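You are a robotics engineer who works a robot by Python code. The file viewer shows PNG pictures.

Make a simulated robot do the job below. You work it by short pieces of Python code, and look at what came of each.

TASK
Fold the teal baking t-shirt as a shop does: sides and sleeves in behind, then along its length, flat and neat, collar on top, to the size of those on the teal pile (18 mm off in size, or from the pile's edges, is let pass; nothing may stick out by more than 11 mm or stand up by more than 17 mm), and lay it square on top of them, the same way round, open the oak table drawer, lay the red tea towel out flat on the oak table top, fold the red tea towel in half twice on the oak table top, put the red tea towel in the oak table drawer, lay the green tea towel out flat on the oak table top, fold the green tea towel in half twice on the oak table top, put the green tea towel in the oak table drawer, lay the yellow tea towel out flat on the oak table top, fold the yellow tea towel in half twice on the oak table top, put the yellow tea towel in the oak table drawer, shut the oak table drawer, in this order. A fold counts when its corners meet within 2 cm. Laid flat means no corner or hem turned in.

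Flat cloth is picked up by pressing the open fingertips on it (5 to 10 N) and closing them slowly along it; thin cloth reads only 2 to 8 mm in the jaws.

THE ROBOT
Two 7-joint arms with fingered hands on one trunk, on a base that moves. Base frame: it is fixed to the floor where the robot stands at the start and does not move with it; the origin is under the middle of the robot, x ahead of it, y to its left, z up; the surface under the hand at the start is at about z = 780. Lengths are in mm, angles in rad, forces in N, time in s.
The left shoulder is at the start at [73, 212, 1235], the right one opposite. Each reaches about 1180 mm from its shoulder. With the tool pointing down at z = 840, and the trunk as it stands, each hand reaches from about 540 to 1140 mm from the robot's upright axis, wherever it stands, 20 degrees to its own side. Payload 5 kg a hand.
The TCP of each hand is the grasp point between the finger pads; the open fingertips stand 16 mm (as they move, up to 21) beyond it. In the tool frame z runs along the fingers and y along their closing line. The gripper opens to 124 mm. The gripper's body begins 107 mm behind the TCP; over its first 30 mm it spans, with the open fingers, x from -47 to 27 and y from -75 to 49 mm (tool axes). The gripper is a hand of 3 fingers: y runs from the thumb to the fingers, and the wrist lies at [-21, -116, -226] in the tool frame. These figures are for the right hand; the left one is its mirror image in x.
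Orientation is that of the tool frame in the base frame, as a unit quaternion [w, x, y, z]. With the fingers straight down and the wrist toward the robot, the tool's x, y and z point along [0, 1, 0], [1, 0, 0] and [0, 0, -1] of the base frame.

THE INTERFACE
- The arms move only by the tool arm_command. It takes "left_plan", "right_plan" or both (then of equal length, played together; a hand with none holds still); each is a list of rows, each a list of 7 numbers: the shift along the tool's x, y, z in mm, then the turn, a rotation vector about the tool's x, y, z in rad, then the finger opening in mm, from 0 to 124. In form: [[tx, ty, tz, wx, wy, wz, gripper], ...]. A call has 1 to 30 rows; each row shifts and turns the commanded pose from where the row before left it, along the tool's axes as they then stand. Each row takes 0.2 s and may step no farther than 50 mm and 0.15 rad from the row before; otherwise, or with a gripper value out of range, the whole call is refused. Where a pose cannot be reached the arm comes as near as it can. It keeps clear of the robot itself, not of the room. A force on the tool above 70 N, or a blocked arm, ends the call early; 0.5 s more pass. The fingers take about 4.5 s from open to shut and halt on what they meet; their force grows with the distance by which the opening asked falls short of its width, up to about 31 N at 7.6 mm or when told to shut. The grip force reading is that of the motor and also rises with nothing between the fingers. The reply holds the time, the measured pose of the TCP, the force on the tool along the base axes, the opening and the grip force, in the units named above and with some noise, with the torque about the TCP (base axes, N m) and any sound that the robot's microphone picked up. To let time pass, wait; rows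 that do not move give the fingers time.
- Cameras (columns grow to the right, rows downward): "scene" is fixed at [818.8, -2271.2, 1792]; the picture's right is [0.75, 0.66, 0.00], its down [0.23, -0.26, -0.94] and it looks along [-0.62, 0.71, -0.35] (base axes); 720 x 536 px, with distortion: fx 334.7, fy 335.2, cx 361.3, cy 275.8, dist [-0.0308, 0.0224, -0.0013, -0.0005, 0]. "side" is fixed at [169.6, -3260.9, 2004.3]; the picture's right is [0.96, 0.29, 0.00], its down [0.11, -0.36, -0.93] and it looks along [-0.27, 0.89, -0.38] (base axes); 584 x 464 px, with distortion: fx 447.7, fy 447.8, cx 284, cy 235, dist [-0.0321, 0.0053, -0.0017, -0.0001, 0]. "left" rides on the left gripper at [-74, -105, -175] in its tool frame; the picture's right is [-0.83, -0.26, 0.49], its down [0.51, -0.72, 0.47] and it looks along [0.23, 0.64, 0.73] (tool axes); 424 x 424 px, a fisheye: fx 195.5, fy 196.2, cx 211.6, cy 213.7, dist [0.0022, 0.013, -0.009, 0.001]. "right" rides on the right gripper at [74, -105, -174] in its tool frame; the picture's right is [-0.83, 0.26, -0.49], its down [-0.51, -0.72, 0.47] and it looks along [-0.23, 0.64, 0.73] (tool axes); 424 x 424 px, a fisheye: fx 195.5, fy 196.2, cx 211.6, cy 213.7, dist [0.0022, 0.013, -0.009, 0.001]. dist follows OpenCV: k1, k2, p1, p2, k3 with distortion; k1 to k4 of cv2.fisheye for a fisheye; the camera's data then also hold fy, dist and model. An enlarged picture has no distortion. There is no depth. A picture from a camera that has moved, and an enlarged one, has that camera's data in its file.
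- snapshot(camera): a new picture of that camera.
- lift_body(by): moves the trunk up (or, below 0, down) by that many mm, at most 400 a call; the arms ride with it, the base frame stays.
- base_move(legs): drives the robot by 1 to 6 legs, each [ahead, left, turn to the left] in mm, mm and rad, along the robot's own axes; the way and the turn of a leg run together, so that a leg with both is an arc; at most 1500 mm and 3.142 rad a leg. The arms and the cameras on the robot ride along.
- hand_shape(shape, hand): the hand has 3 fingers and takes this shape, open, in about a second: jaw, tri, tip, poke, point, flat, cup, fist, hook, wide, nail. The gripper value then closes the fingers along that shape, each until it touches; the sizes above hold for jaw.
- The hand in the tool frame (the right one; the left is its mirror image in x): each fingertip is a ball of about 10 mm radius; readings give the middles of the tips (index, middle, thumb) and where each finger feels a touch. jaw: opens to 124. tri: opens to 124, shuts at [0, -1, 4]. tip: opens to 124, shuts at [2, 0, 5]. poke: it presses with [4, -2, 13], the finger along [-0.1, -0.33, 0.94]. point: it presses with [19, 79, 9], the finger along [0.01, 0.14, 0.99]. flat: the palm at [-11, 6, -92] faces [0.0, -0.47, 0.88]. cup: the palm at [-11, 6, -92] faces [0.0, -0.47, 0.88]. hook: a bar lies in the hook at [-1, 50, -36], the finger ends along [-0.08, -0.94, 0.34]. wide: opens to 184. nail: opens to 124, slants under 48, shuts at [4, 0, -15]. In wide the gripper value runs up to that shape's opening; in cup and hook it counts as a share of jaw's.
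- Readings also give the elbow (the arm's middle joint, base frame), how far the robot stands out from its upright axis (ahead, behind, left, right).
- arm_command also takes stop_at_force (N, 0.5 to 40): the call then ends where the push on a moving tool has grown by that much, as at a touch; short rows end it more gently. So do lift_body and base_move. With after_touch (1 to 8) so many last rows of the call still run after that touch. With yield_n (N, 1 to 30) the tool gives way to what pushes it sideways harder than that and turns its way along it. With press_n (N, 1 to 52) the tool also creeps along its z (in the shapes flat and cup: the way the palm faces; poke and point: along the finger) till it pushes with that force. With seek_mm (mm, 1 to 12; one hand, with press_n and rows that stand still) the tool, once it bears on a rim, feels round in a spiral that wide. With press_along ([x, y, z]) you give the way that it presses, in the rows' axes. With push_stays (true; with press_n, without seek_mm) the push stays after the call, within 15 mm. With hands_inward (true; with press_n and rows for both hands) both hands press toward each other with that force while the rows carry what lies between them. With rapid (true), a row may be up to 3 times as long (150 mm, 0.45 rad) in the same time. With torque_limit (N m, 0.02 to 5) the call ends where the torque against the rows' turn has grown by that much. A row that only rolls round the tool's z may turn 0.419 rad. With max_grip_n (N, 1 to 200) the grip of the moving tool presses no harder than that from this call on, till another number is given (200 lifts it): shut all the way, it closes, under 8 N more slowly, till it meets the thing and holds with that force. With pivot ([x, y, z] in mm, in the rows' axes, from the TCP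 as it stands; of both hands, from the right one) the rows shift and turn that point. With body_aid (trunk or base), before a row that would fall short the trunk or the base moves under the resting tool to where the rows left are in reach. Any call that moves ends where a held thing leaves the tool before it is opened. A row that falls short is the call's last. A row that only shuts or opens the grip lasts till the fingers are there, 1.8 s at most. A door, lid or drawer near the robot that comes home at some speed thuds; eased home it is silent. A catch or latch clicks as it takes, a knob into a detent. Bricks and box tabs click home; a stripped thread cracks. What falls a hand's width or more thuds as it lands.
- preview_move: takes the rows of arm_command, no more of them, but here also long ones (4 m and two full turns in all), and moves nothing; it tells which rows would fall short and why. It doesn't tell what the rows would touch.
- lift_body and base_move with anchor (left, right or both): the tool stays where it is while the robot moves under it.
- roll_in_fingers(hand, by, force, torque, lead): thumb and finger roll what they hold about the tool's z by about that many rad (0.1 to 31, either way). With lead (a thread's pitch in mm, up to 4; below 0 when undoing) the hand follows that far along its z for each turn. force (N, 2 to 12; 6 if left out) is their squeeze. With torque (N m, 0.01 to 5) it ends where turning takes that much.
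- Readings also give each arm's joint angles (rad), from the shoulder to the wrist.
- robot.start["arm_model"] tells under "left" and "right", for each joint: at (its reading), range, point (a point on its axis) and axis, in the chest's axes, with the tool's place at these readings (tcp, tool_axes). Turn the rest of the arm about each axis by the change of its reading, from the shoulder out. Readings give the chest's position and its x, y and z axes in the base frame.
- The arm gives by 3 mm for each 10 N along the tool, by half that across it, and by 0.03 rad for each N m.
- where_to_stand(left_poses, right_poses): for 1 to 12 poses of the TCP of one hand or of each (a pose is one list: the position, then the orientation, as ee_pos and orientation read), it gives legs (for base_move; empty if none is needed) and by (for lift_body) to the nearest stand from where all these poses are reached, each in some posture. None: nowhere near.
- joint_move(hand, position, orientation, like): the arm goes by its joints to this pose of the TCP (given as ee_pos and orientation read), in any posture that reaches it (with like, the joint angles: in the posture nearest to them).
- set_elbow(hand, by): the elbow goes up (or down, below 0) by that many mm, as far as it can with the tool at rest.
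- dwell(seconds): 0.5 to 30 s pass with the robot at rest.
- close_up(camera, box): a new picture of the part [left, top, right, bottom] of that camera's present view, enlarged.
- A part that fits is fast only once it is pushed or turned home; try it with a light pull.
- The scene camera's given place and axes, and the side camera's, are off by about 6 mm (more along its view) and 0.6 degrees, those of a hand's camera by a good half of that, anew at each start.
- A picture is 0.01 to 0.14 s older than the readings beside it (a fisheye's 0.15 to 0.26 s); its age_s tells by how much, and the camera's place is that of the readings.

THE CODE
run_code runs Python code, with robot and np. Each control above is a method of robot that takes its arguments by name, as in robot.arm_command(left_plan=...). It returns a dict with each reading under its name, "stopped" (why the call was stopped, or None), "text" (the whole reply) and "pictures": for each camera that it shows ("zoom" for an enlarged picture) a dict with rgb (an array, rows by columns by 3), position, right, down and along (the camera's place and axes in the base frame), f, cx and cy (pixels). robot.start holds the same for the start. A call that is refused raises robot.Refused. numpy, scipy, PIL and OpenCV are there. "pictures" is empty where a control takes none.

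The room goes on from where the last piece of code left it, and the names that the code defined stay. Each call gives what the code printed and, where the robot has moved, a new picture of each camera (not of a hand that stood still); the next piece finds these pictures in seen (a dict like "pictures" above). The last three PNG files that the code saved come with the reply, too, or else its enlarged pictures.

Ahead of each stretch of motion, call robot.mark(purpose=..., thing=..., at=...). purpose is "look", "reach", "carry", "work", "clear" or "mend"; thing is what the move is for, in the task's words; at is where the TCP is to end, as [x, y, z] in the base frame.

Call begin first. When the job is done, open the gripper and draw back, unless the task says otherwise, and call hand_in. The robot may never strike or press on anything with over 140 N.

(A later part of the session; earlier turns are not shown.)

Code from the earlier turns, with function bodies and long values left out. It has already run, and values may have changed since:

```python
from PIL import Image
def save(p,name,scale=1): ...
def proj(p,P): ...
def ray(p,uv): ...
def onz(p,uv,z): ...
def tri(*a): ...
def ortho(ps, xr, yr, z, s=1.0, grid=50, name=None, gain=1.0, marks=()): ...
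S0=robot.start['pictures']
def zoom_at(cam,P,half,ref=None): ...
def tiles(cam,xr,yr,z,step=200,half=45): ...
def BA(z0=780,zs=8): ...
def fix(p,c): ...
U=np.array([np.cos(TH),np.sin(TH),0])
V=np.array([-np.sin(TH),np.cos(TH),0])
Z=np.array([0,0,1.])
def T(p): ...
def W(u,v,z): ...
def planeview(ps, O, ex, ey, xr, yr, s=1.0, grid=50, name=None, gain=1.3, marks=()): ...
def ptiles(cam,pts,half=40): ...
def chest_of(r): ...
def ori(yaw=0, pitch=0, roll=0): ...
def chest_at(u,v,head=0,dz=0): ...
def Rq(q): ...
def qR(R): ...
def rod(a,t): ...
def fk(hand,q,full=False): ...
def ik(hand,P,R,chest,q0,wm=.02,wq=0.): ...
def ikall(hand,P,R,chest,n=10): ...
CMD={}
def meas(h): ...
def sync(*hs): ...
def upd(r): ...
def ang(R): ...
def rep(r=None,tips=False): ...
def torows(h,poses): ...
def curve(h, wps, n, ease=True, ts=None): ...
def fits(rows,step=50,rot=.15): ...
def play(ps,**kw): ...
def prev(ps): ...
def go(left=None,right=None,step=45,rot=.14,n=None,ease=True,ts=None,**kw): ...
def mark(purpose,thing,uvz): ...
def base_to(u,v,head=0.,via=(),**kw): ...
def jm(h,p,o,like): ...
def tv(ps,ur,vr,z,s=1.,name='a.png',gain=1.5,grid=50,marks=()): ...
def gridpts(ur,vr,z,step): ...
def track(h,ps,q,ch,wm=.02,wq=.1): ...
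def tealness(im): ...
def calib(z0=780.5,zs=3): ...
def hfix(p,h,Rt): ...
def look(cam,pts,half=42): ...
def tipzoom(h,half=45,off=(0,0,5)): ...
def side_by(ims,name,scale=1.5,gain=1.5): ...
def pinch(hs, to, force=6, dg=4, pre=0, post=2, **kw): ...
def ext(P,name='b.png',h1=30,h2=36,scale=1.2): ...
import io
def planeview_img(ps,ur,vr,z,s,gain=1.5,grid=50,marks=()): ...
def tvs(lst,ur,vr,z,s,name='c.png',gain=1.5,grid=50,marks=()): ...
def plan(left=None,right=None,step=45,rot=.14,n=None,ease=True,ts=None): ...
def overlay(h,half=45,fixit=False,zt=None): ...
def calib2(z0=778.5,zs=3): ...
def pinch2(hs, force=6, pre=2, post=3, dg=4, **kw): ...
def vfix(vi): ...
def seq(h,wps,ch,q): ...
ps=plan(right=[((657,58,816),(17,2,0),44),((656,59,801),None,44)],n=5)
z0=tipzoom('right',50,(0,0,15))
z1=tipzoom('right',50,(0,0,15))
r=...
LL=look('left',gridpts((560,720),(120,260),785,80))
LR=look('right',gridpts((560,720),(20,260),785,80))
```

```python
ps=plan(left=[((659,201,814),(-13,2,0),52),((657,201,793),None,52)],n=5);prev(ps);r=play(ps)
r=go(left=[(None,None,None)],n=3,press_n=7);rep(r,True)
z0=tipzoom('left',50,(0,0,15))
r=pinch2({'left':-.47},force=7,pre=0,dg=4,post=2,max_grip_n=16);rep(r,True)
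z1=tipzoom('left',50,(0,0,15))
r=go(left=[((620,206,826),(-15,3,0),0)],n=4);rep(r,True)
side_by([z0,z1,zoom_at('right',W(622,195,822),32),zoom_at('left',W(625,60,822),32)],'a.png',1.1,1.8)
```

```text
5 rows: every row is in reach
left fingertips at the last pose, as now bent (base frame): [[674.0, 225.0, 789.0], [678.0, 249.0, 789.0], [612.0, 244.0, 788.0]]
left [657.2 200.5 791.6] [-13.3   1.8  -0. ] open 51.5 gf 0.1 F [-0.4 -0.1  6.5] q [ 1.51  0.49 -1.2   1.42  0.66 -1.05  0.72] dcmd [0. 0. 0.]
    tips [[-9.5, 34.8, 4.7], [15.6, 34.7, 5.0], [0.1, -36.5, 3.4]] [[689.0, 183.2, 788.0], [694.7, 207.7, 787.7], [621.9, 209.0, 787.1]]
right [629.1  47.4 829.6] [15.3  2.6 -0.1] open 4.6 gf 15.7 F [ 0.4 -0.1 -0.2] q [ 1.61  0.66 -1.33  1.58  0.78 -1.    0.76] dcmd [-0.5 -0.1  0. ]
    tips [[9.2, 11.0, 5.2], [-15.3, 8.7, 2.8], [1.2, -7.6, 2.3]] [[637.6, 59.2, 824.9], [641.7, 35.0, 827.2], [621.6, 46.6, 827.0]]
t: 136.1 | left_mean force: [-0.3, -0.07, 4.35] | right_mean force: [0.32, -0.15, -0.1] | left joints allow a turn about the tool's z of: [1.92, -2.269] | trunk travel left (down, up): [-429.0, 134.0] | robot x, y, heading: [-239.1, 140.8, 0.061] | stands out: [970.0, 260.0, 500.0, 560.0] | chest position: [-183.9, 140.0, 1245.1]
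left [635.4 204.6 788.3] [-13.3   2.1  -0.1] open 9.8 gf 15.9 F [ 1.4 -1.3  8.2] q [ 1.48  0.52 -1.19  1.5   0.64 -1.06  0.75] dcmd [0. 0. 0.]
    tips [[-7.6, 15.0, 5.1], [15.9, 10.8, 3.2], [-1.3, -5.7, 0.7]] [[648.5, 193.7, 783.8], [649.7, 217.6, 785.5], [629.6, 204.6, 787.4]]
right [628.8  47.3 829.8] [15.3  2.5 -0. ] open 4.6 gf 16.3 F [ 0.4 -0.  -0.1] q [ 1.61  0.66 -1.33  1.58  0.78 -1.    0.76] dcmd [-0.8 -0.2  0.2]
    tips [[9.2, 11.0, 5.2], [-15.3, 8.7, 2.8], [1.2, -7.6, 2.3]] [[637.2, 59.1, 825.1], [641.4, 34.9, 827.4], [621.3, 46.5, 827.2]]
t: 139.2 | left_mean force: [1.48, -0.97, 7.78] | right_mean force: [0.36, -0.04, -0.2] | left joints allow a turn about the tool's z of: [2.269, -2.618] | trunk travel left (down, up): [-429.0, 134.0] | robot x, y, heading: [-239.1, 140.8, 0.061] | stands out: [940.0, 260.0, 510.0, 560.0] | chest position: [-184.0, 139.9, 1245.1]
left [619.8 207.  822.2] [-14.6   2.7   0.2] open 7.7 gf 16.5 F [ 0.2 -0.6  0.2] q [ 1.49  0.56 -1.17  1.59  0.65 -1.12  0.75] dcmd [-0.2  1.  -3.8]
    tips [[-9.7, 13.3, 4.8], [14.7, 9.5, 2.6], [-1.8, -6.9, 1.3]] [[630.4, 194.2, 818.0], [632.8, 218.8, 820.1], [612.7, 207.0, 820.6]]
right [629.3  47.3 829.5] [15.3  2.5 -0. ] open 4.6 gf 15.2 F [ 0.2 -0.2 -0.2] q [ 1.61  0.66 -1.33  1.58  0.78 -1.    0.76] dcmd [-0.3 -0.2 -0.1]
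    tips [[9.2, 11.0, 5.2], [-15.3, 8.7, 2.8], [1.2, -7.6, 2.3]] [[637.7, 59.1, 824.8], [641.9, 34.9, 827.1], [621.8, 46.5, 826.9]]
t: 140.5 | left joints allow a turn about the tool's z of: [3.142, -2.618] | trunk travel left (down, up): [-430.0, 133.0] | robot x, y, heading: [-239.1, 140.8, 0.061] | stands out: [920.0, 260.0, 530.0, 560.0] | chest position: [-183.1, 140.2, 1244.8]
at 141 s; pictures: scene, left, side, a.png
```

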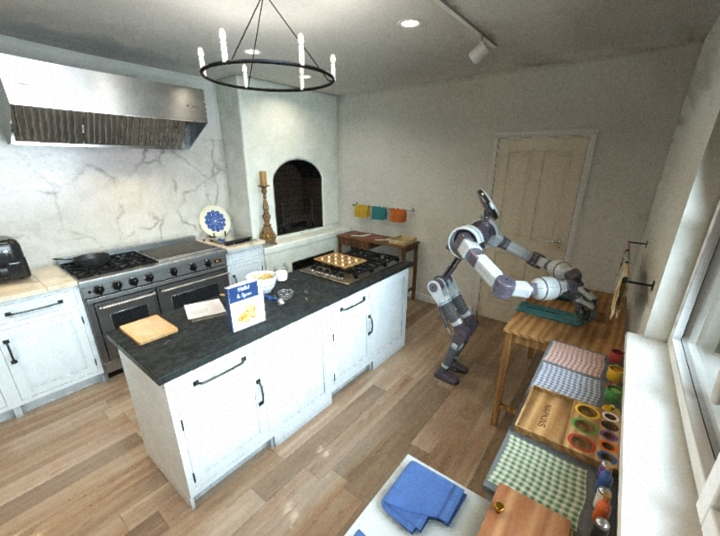

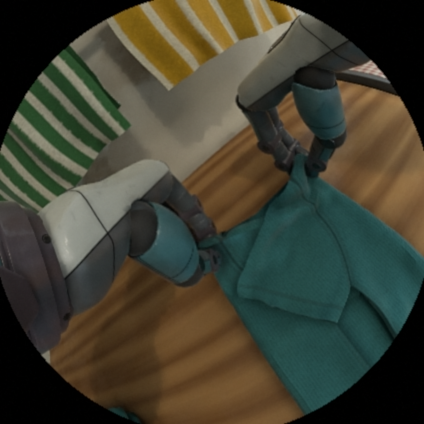

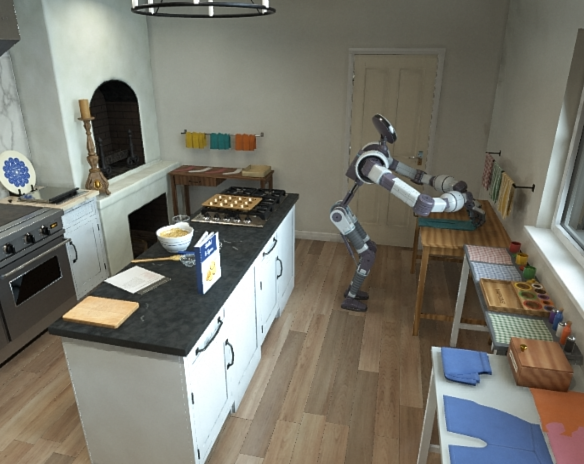

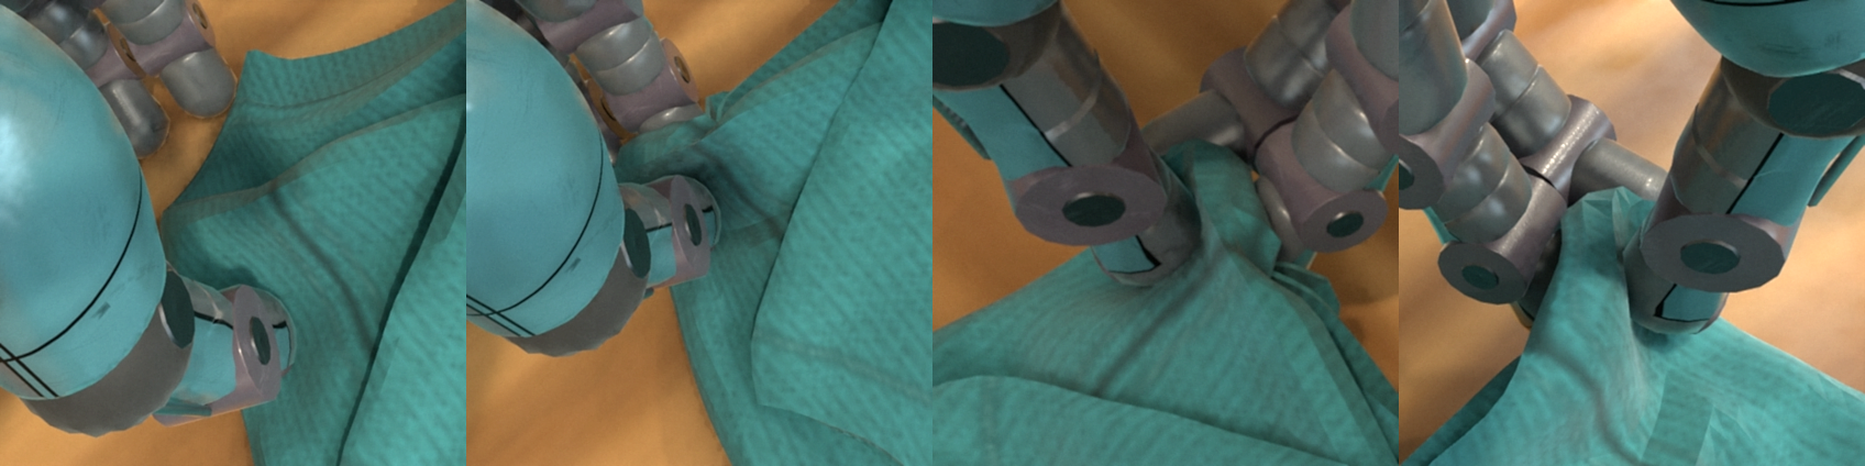

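```python
sync()
L=[((570,208,905),(-15,10,0),0),((440,211,955),(-15,22,0),0),((320,215,905),(-15,42,0),0),((255,217,828),(-15,60,0),0)]
Rr=[((579,49,912),(15,10,0),0),((448,52,962),(15,22,0),0),((326,55,911),(15,42,0),0),((260,57,833),(15,60,0),0)]
ps=plan(left=L,right=Rr,n=22,ts=[0,1,2.3,3.6,4.7])
t=robot.preview_move(**{h+'_plan':torows(h,ps[h]) for h in ps})['text'];print(t)
if t.startswith('every row'):
    mark('work','teal baking t-shirt',(255,217,828))
    r=play(ps);rep(r,True)
    a,b=ext((340,130,810),h1=36,h2=32)
    side_by([zoom_at('left',W(250,140,800),80),zoom_at('right',W(250,140,800),80)],'a.png',1.8,1.7)
```

```text
right hand would fall short: row 16 (row 16: joint 4 at its end (1 is at the shoulder); short by 12.0 mm and 0.035 rad; another posture of the arm reaches the last pose; with body_aid the robot looks for a place from which the rows are in reach)
left fingertips at the last pose, as now bent (base frame): [[251.0, 221.0, 835.0], [252.0, 245.0, 833.0], [239.0, 232.0, 820.0]]
right fingertips at the last pose, as now bent (base frame): [[263.0, 85.0, 839.0], [268.0, 61.0, 838.0], [254.0, 73.0, 824.0]]
at 141 s; pictures: scene, side
```

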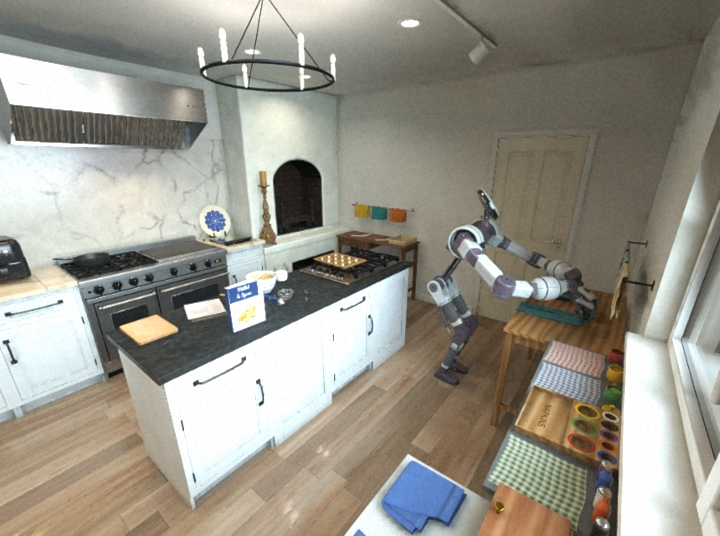

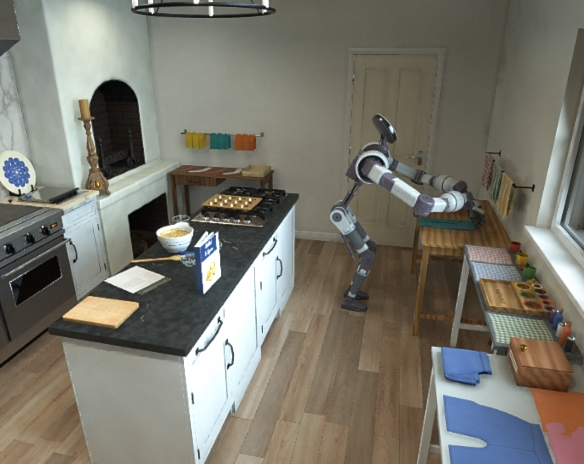

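```python
mark('work','teal baking t-shirt',(255,217,828))
r=go(left=[((580,208,895),(-15,10,0),0),((505,210,942),(-15,22,0),0)],right=[((589,49,902),(15,10,0),0),((513,51,949),(15,22,0),0)],n=8,ts=[0,1,2]);rep(r)
if not r['stopped']:
    r=base_to(-360,144);rep(r)
if not r['stopped']:
    r=go(left=[((312,215,897),(-15,42,0),0),((255,217,828),(-15,60,0),0)],right=[((318,55,903),(15,42,0),0),((260,57,833),(15,60,0),0)],n=9,ts=[0,1,2.1]);rep(r,True)
a,b=ext((340,130,810),h1=36,h2=32)
side_by([zoom_at('left',W(250,140,800),90),zoom_at('right',W(250,140,800),90)],'a.png',1.8,1.7)
```

```text
left [504.6 210.3 941.6] [-14.9  22.1   0.3] open 7.7 gf 16.2 F [ 0.9 -0.1 -0.1] q [ 1.39  0.78 -1.1   2.14  0.31 -1.19  1.03] dcmd [-0.4  0.3 -0.4]
right [513.1  51.3 948.8] [14.6 22.2  0.3] open 4.6 gf 16.2 F [ 0.3  0.1 -0.5] q [ 1.52  0.89 -1.23  2.14  0.37 -1.08  1.11] dcmd [ 0.1  0.3 -0.2]
t: 142.9 | left joints allow a turn about the tool's z of: [4.189, -1.047] | right joints allow a turn about the tool's z of: [1.222, -4.189] | trunk travel left (down, up): [-430.0, 133.0] | robot x, y, heading: [-239.1, 140.8, 0.061] | stands out: [790.0, 260.0, 610.0, 650.0] | chest position: [-182.9, 140.1, 1244.5]
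left [377.9 199.  941. ] [-15.1  22.    0.2] open 7.7 gf 15.6 F [ 0.4 -0.3  0.1] q [ 1.39  0.78 -1.1   2.14  0.32 -1.19  1.03] dcmd [0. 0. 0.]
right [386.   40.1 948. ] [14.4 22.1  0.2] open 4.6 gf 16.1 F [ 0.5 -0.3  0.1] q [ 1.52  0.89 -1.23  2.14  0.37 -1.08  1.11] dcmd [0. 0. 0.]
t: 144.8 | trunk travel left (down, up): [-430.0, 134.0] | robot x, y, heading: [-360.3, 118.7, 0.055] | stands out: [790.0, 260.0, 610.0, 650.0] | chest position: [-308.8, 122.7, 1244.4]
left [254.8 216.9 828.3] [-14.9  59.6  -0.2] open 5.8 gf 15.6 F [0.4 0.1 0.7] q [ 0.72  0.85 -1.08  2.16 -1.2  -0.89  1.78] dcmd [-0.2 -0.1  0.3]
    tips [[-7.4, 13.2, 5.7], [14.6, 8.2, 2.7], [-1.0, -5.4, 0.9]] [[264.1, 206.7, 836.8], [264.9, 229.3, 834.0], [252.7, 216.4, 823.2]]
right [259.   57.1 832.8] [14.9 59.8 -0. ] open 4.6 gf 15.9 F [ 0.4 -0.   0.1] q [ 0.87  0.9  -1.25  2.17 -1.18 -0.99  1.83] dcmd [-1.   0.1 -0.2]
    tips [[9.2, 11.0, 5.2], [-15.3, 8.7, 2.8], [1.2, -7.6, 2.3]] [[266.3, 68.5, 839.7], [269.5, 44.0, 838.9], [256.9, 57.7, 825.1]]
t: 147.0 | left joints allow a turn about the tool's z of: [4.887, -3.491] | right joints allow a turn about the tool's z of: [3.491, -4.887] | trunk travel left (down, up): [-430.0, 134.0] | robot x, y, heading: [-360.3, 118.7, 0.055] | stands out: [640.0, 260.0, 640.0, 650.0] | chest position: [-309.7, 122.9, 1244.4]
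at 147 s; pictures: scene, right, left, side, b.png, a.png
```

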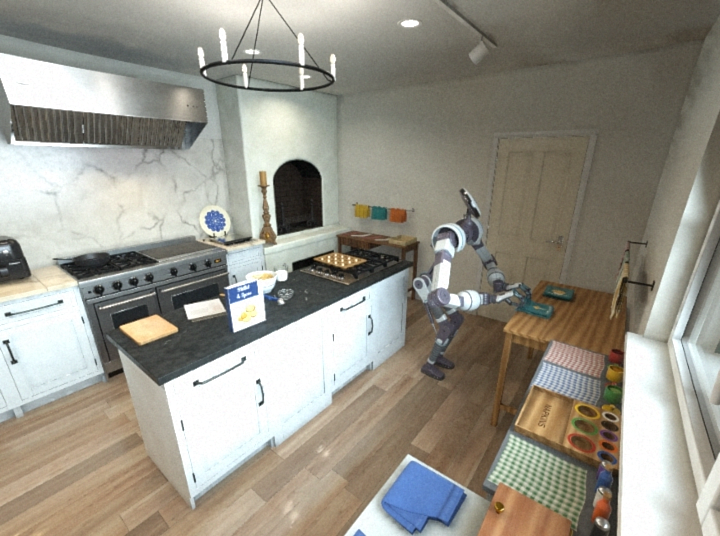

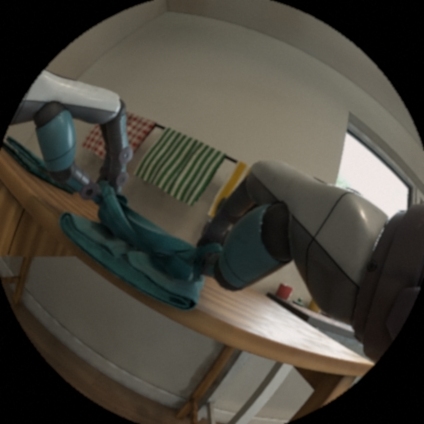

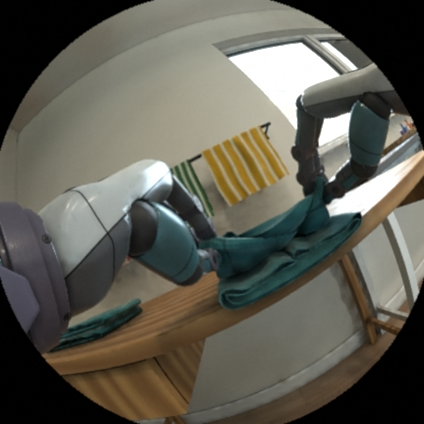

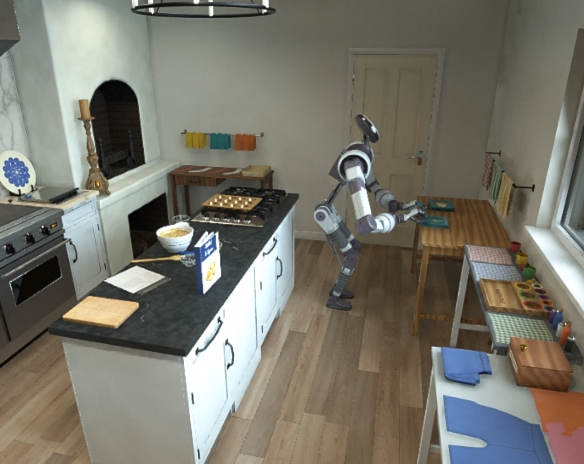

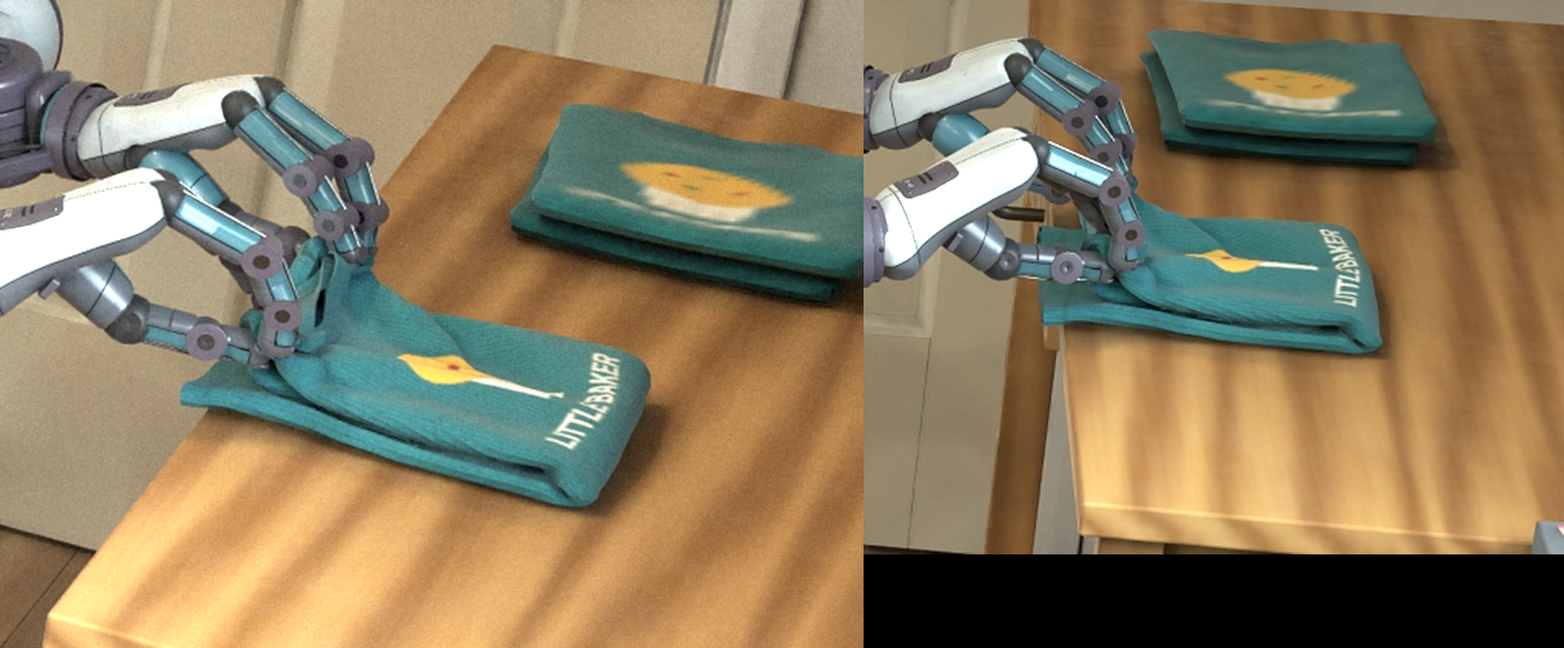

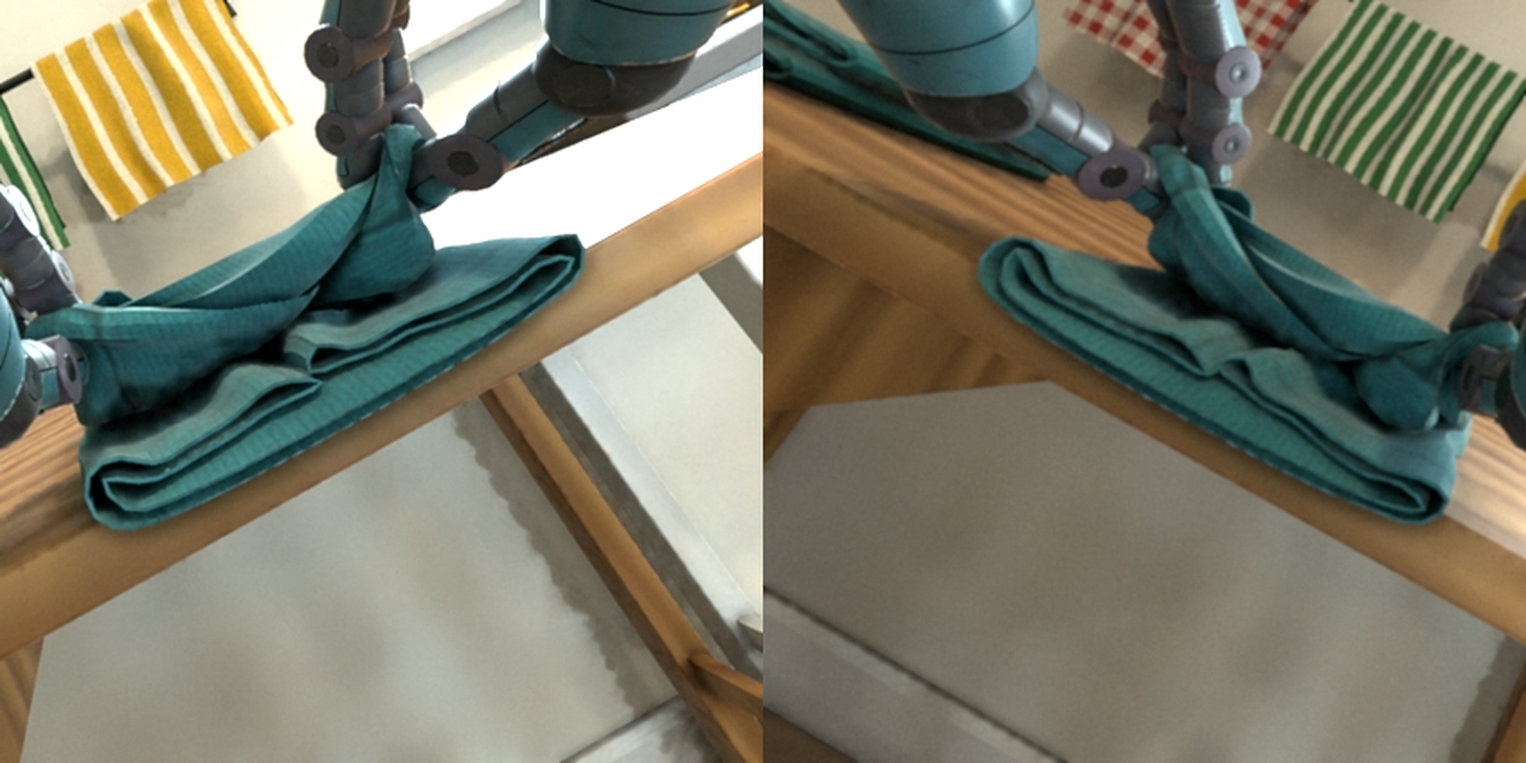

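```python
def pv(ps,O,ex,ey,xr,yr,s,gain=1.5,grid=10,marks=()):
    b=io.BytesIO();b.name='x.png';planeview(ps,O,ex,ey,xr,yr,s,grid,b,gain,marks);b.seek(0);return np.array(Image.open(b))
def sidev(v,ur,zr,s=4,name='a.png',zc=800):
    P=W((ur[0]+ur[1])/2,v,zc);out=[]
    for cam,off in(('scene',np.array([25,-60,0])),('side',0)):
        ps=[fix(zoom_at(cam,P+off+U*d,28 if cam=='scene' else 24,S0[cam]),cam) for d in(-70,70,0)]
        out.append(pv(ps,V*v,Z,-U,zr,(-ur[1],-ur[0]),s))
    save(np.vstack(out),name)
sidev(45,(170,500),(750,870))
LL=look('left',[W(210,v,790) for v in(40,100,160,220)],40);LR=look('right',[W(210,v,790) for v in(40,100,160,220)],40)
save(np.vstack([pv(LL,U*208,Z,V,(740,870),(0,280),4,1.7),pv(LR,U*208,Z,V,(740,870),(0,280),4,1.9)]),'b.png')
print(T(LL[0]['position']),T(LR[0]['position']))
```

```text
[ 34.31345224 198.34199226 824.16161035] [ 47.49862095  73.28298219 834.9679832 ]
at 147 s; pictures: a.png, b.png
```

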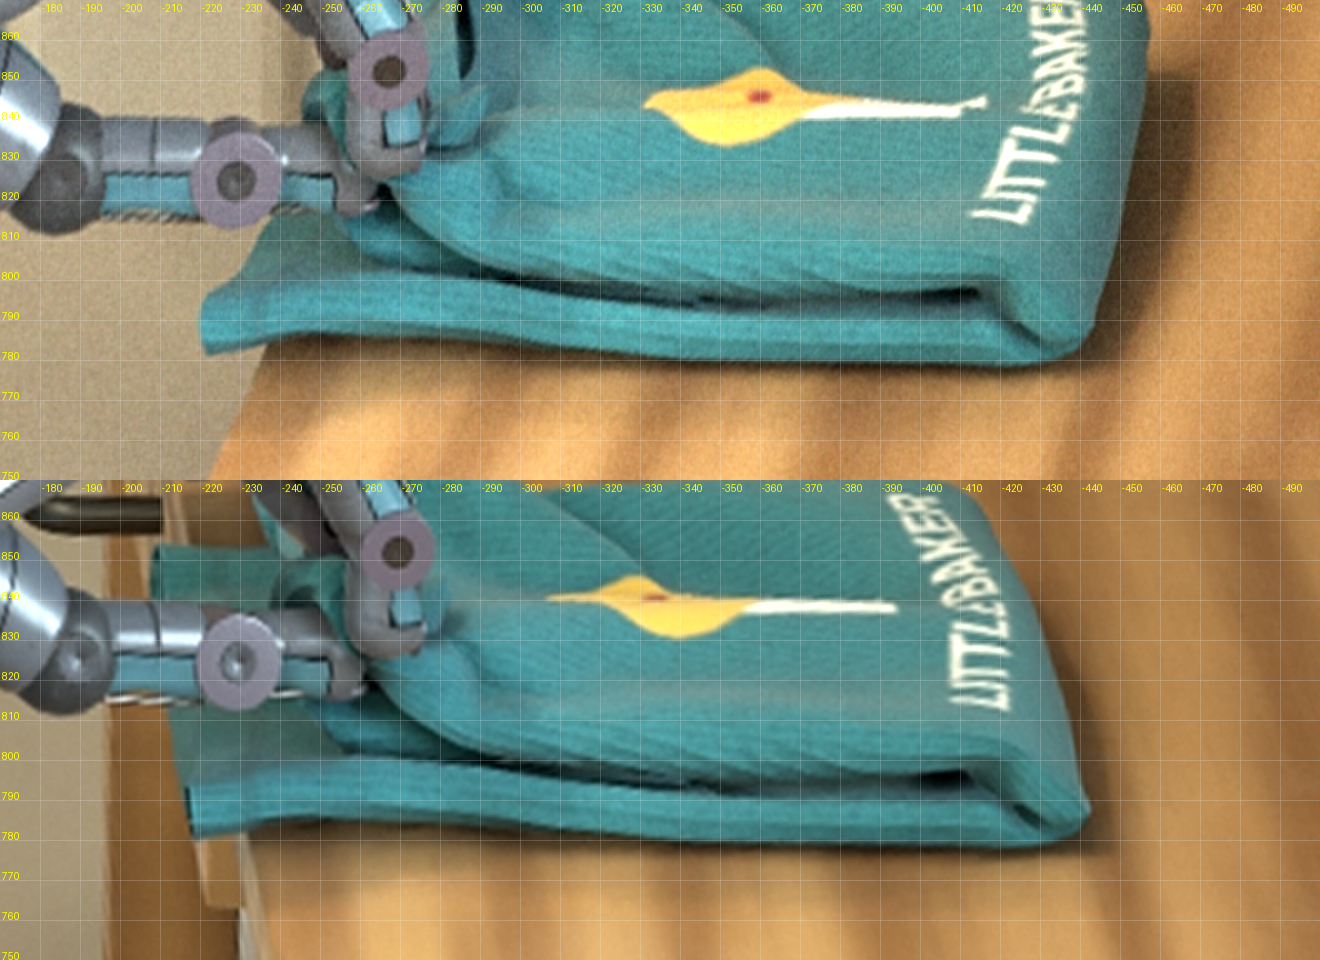

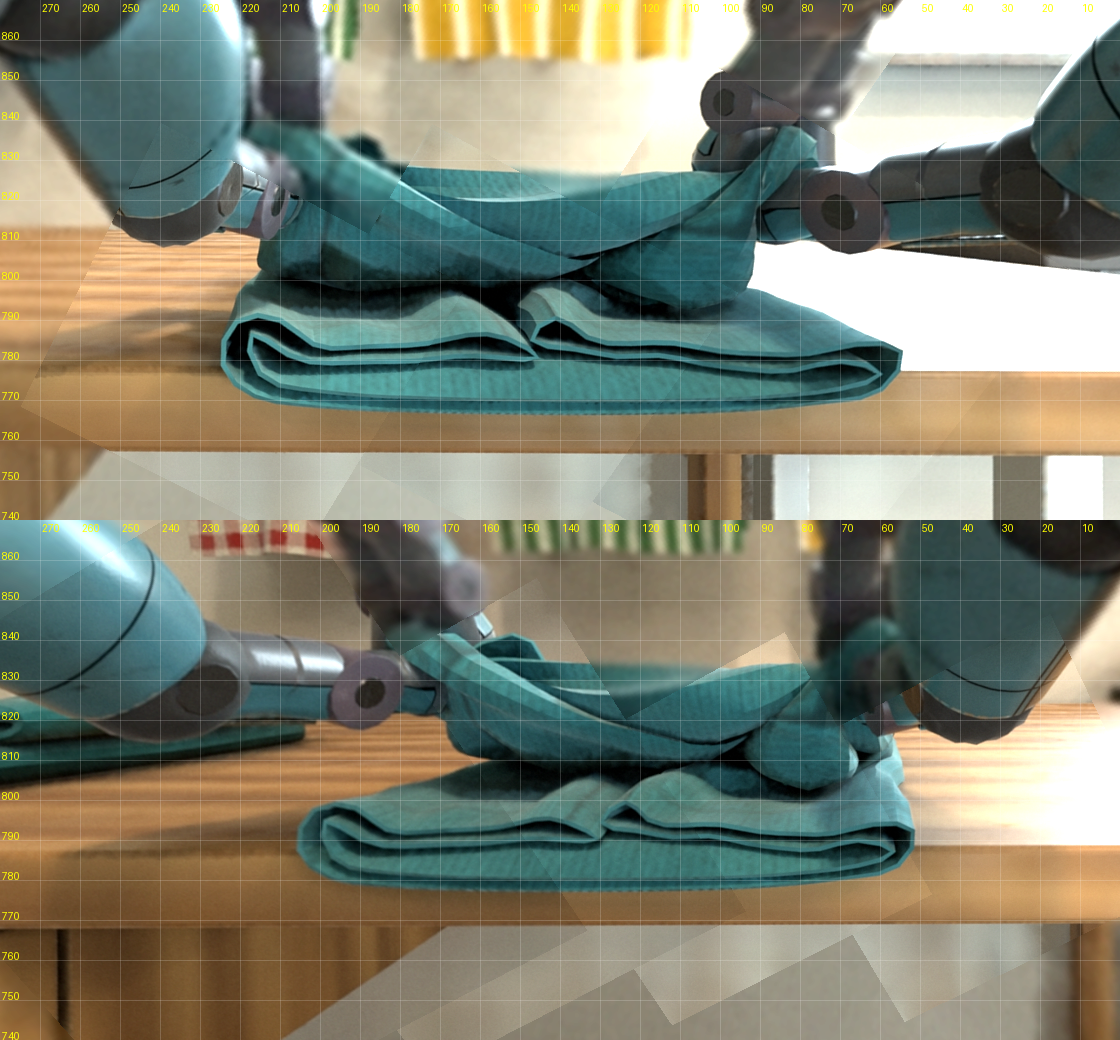

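```python
sync()
mark('work','teal baking t-shirt',(260,218,791))
r=go(left=[((261,218,794),(-15,45,0),0)],right=[((265,57,803),(15,45,0),0)],n=6);rep(r,True)
dn=[0,-float(np.sin(np.pi/4)),float(np.cos(np.pi/4))]
r=go(left=[(None,None,None)],right=[(None,None,None)],n=6,press_n=4,press_along=dn);rep(r,True)
sidev(45,(170,500),(750,870))
side_by([zoom_at('left',W(250,140,800),90),zoom_at('right',W(250,140,800),90)],'b.png',1.8,1.7)
```

```text
left [260.2 217.6 795.8] [-15.2  45.6   0.3] open 5.1 gf 16.1 F [-0.2  0.6  4.5] q [ 0.79  0.86 -1.09  2.19 -0.8  -0.89  1.52] dcmd [-0.8 -0.4  1.8]
    tips [[-8.7, 13.4, 5.5], [14.6, 8.2, 2.7], [-1.0, -5.4, 0.9]] [[270.8, 205.7, 801.5], [271.3, 229.7, 799.8], [256.9, 217.4, 791.3]]
right [265.1  56.7 804.5] [14.9 45.4  0.3] open 4.6 gf 15.9 F [0.  0.  2.5] q [ 0.94  0.91 -1.25  2.2  -0.78 -0.95  1.61] dcmd [ 0.1 -0.3  1.5]
    tips [[9.2, 11.0, 5.2], [-15.3, 8.7, 2.8], [1.2, -7.6, 2.3]] [[273.7, 68.5, 808.7], [276.9, 44.0, 808.7], [261.2, 56.9, 797.5]]
t: 148.7 | left joints allow a turn about the tool's z of: [1.92, -2.967] | right joints allow a turn about the tool's z of: [2.793, -1.92] | trunk travel left (down, up): [-430.0, 134.0] | robot x, y, heading: [-360.4, 118.7, 0.055] | stands out: [660.0, 260.0, 640.0, 650.0] | chest position: [-310.1, 122.7, 1244.5]
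left [260.2 218.  796. ] [-15.2  45.6   0.3] open 5.1 gf 15.6 F [ 0.1 -0.1  3.8] q [ 0.79  0.86 -1.09  2.19 -0.8  -0.89  1.52] dcmd [0. 0. 0.]
    tips [[-8.7, 13.4, 5.5], [14.6, 8.2, 2.7], [-1.0, -5.4, 0.9]] [[270.8, 206.1, 801.7], [271.4, 230.1, 800.0], [256.9, 217.8, 791.5]]
right [264.8  57.3 803.1] [14.9 45.4  0.2] open 4.6 gf 15.5 F [ 0.1 -0.6  4.1] q [ 0.94  0.91 -1.25  2.2  -0.78 -0.95  1.61] dcmd [0. 0. 0.]
    tips [[8.5, 12.7, 4.8], [-15.3, 8.7, 2.8], [1.2, -7.6, 2.3]] [[274.5, 68.7, 808.8], [276.6, 44.6, 807.3], [260.9, 57.5, 796.1]]
t: 150.1 | left_mean force: [-0.16, 0.04, 4.07] | right_mean force: [0.2, 0.0, 2.99] | left joints allow a turn about the tool's z of: [1.92, -2.967] | right joints allow a turn about the tool's z of: [2.967, -1.92] | trunk travel left (down, up): [-430.0, 134.0] | robot x, y, heading: [-360.3, 118.7, 0.055] | stands out: [660.0, 260.0, 640.0, 650.0] | chest position: [-310.1, 122.6, 1244.5]
at 150 s; pictures: scene, right, left, side, a.png, b.png
```

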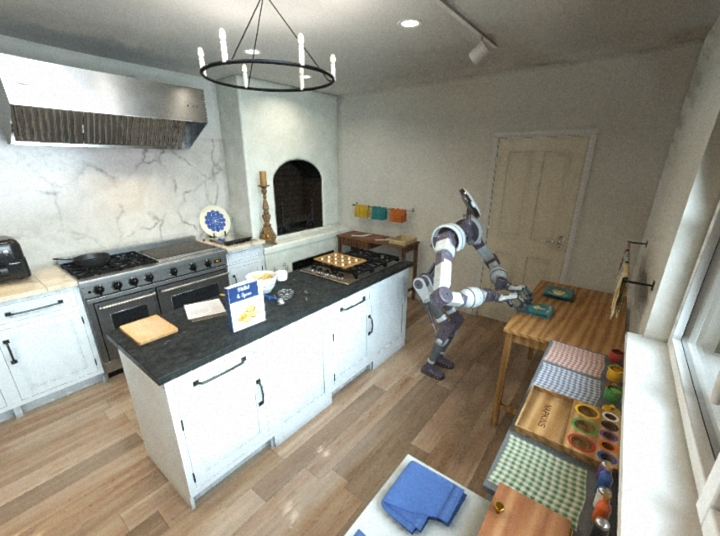

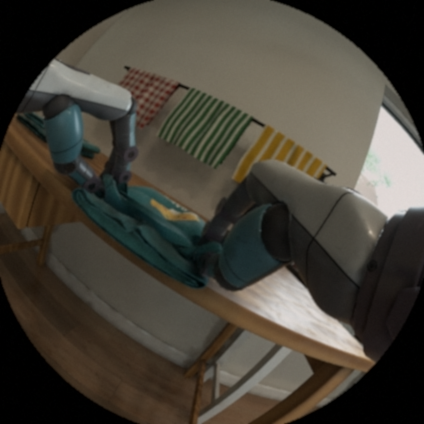

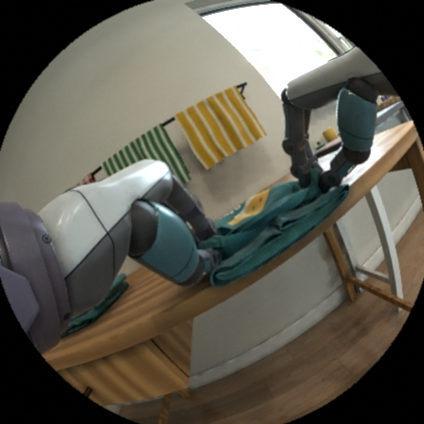

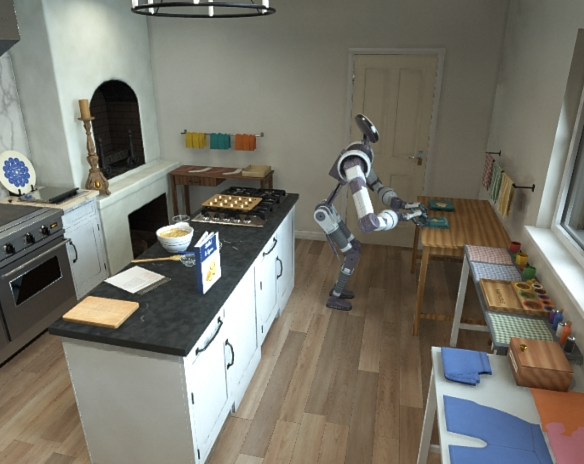

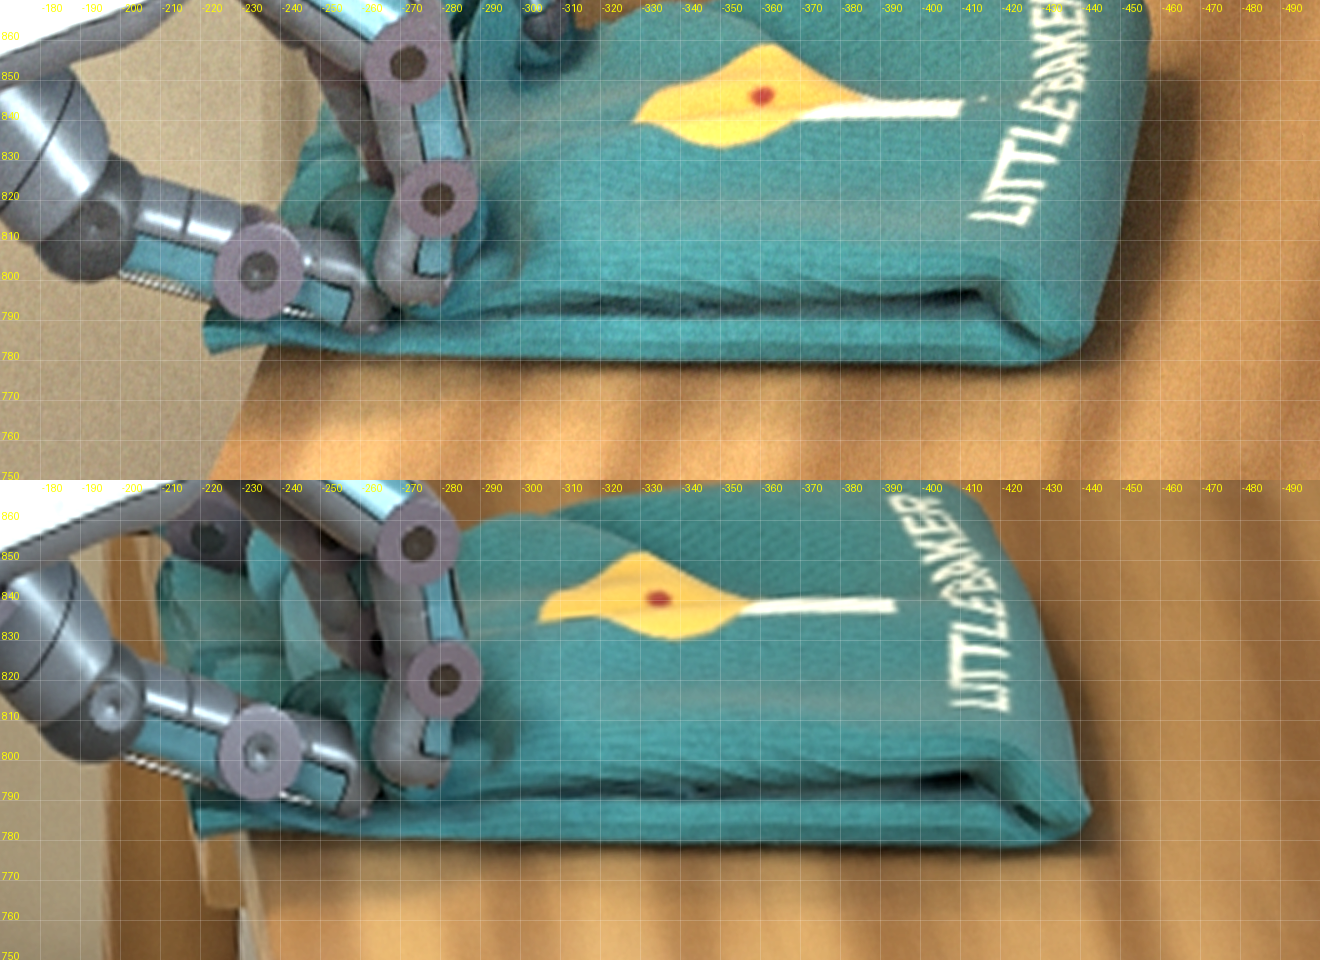

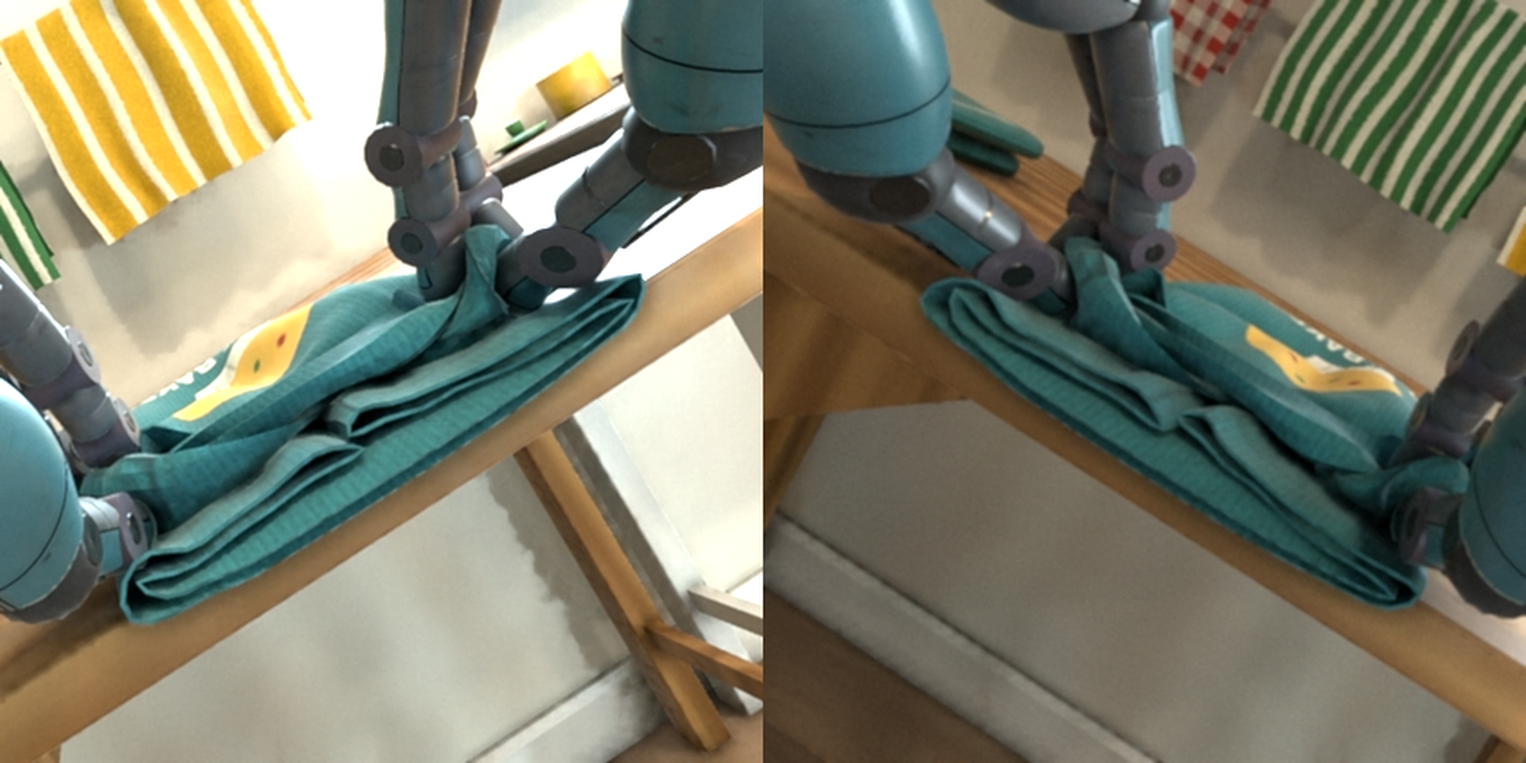

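```python
pl=T(CMD['left'][0]);pr=T(CMD['right'][0])
mark('work','teal baking t-shirt',(238,218,796))
r=go(left=[(pl+[-22,0,0],None,None)],right=[(pr+[-23,0,0],None,None)],n=7,press_n=4,press_along=dn);rep(r,True)
sidev(45,(170,500),(750,870))
side_by([zoom_at('left',W(240,140,800),90),zoom_at('right',W(240,140,800),90)],'b.png',1.8,1.7)
```

```text
left [238.9 217.9 795.4] [-15.2  45.6   0.2] open 5.1 gf 16.3 F [1.4 0.  4.5] q [ 0.75  0.87 -1.09  2.23 -0.83 -0.91  1.52] dcmd [0. 0. 0.]
    tips [[-8.7, 13.4, 5.5], [14.6, 8.2, 2.7], [-1.0, -5.4, 0.9]] [[249.5, 206.0, 801.1], [250.1, 230.0, 799.4], [235.7, 217.8, 790.9]]
right [242.5  57.2 802.8] [14.9 45.5  0.3] open 4.6 gf 15.7 F [1.7 0.3 3.3] q [ 0.9   0.92 -1.25  2.24 -0.81 -0.97  1.61] dcmd [0. 0. 0.]
    tips [[8.5, 12.7, 4.8], [-15.3, 8.7, 2.8], [1.2, -7.6, 2.3]] [[252.2, 68.6, 808.5], [254.3, 44.5, 807.0], [238.6, 57.4, 795.8]]
t: 152.0 | left joints allow a turn about the tool's z of: [2.094, -2.967] | right joints allow a turn about the tool's z of: [2.793, -1.92] | trunk travel left (down, up): [-430.0, 134.0] | robot x, y, heading: [-360.3, 118.7, 0.055] | stands out: [630.0, 260.0, 640.0, 660.0] | chest position: [-309.7, 122.7, 1244.4]
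at 152 s; pictures: scene, right, left, side, a.png, b.png
```

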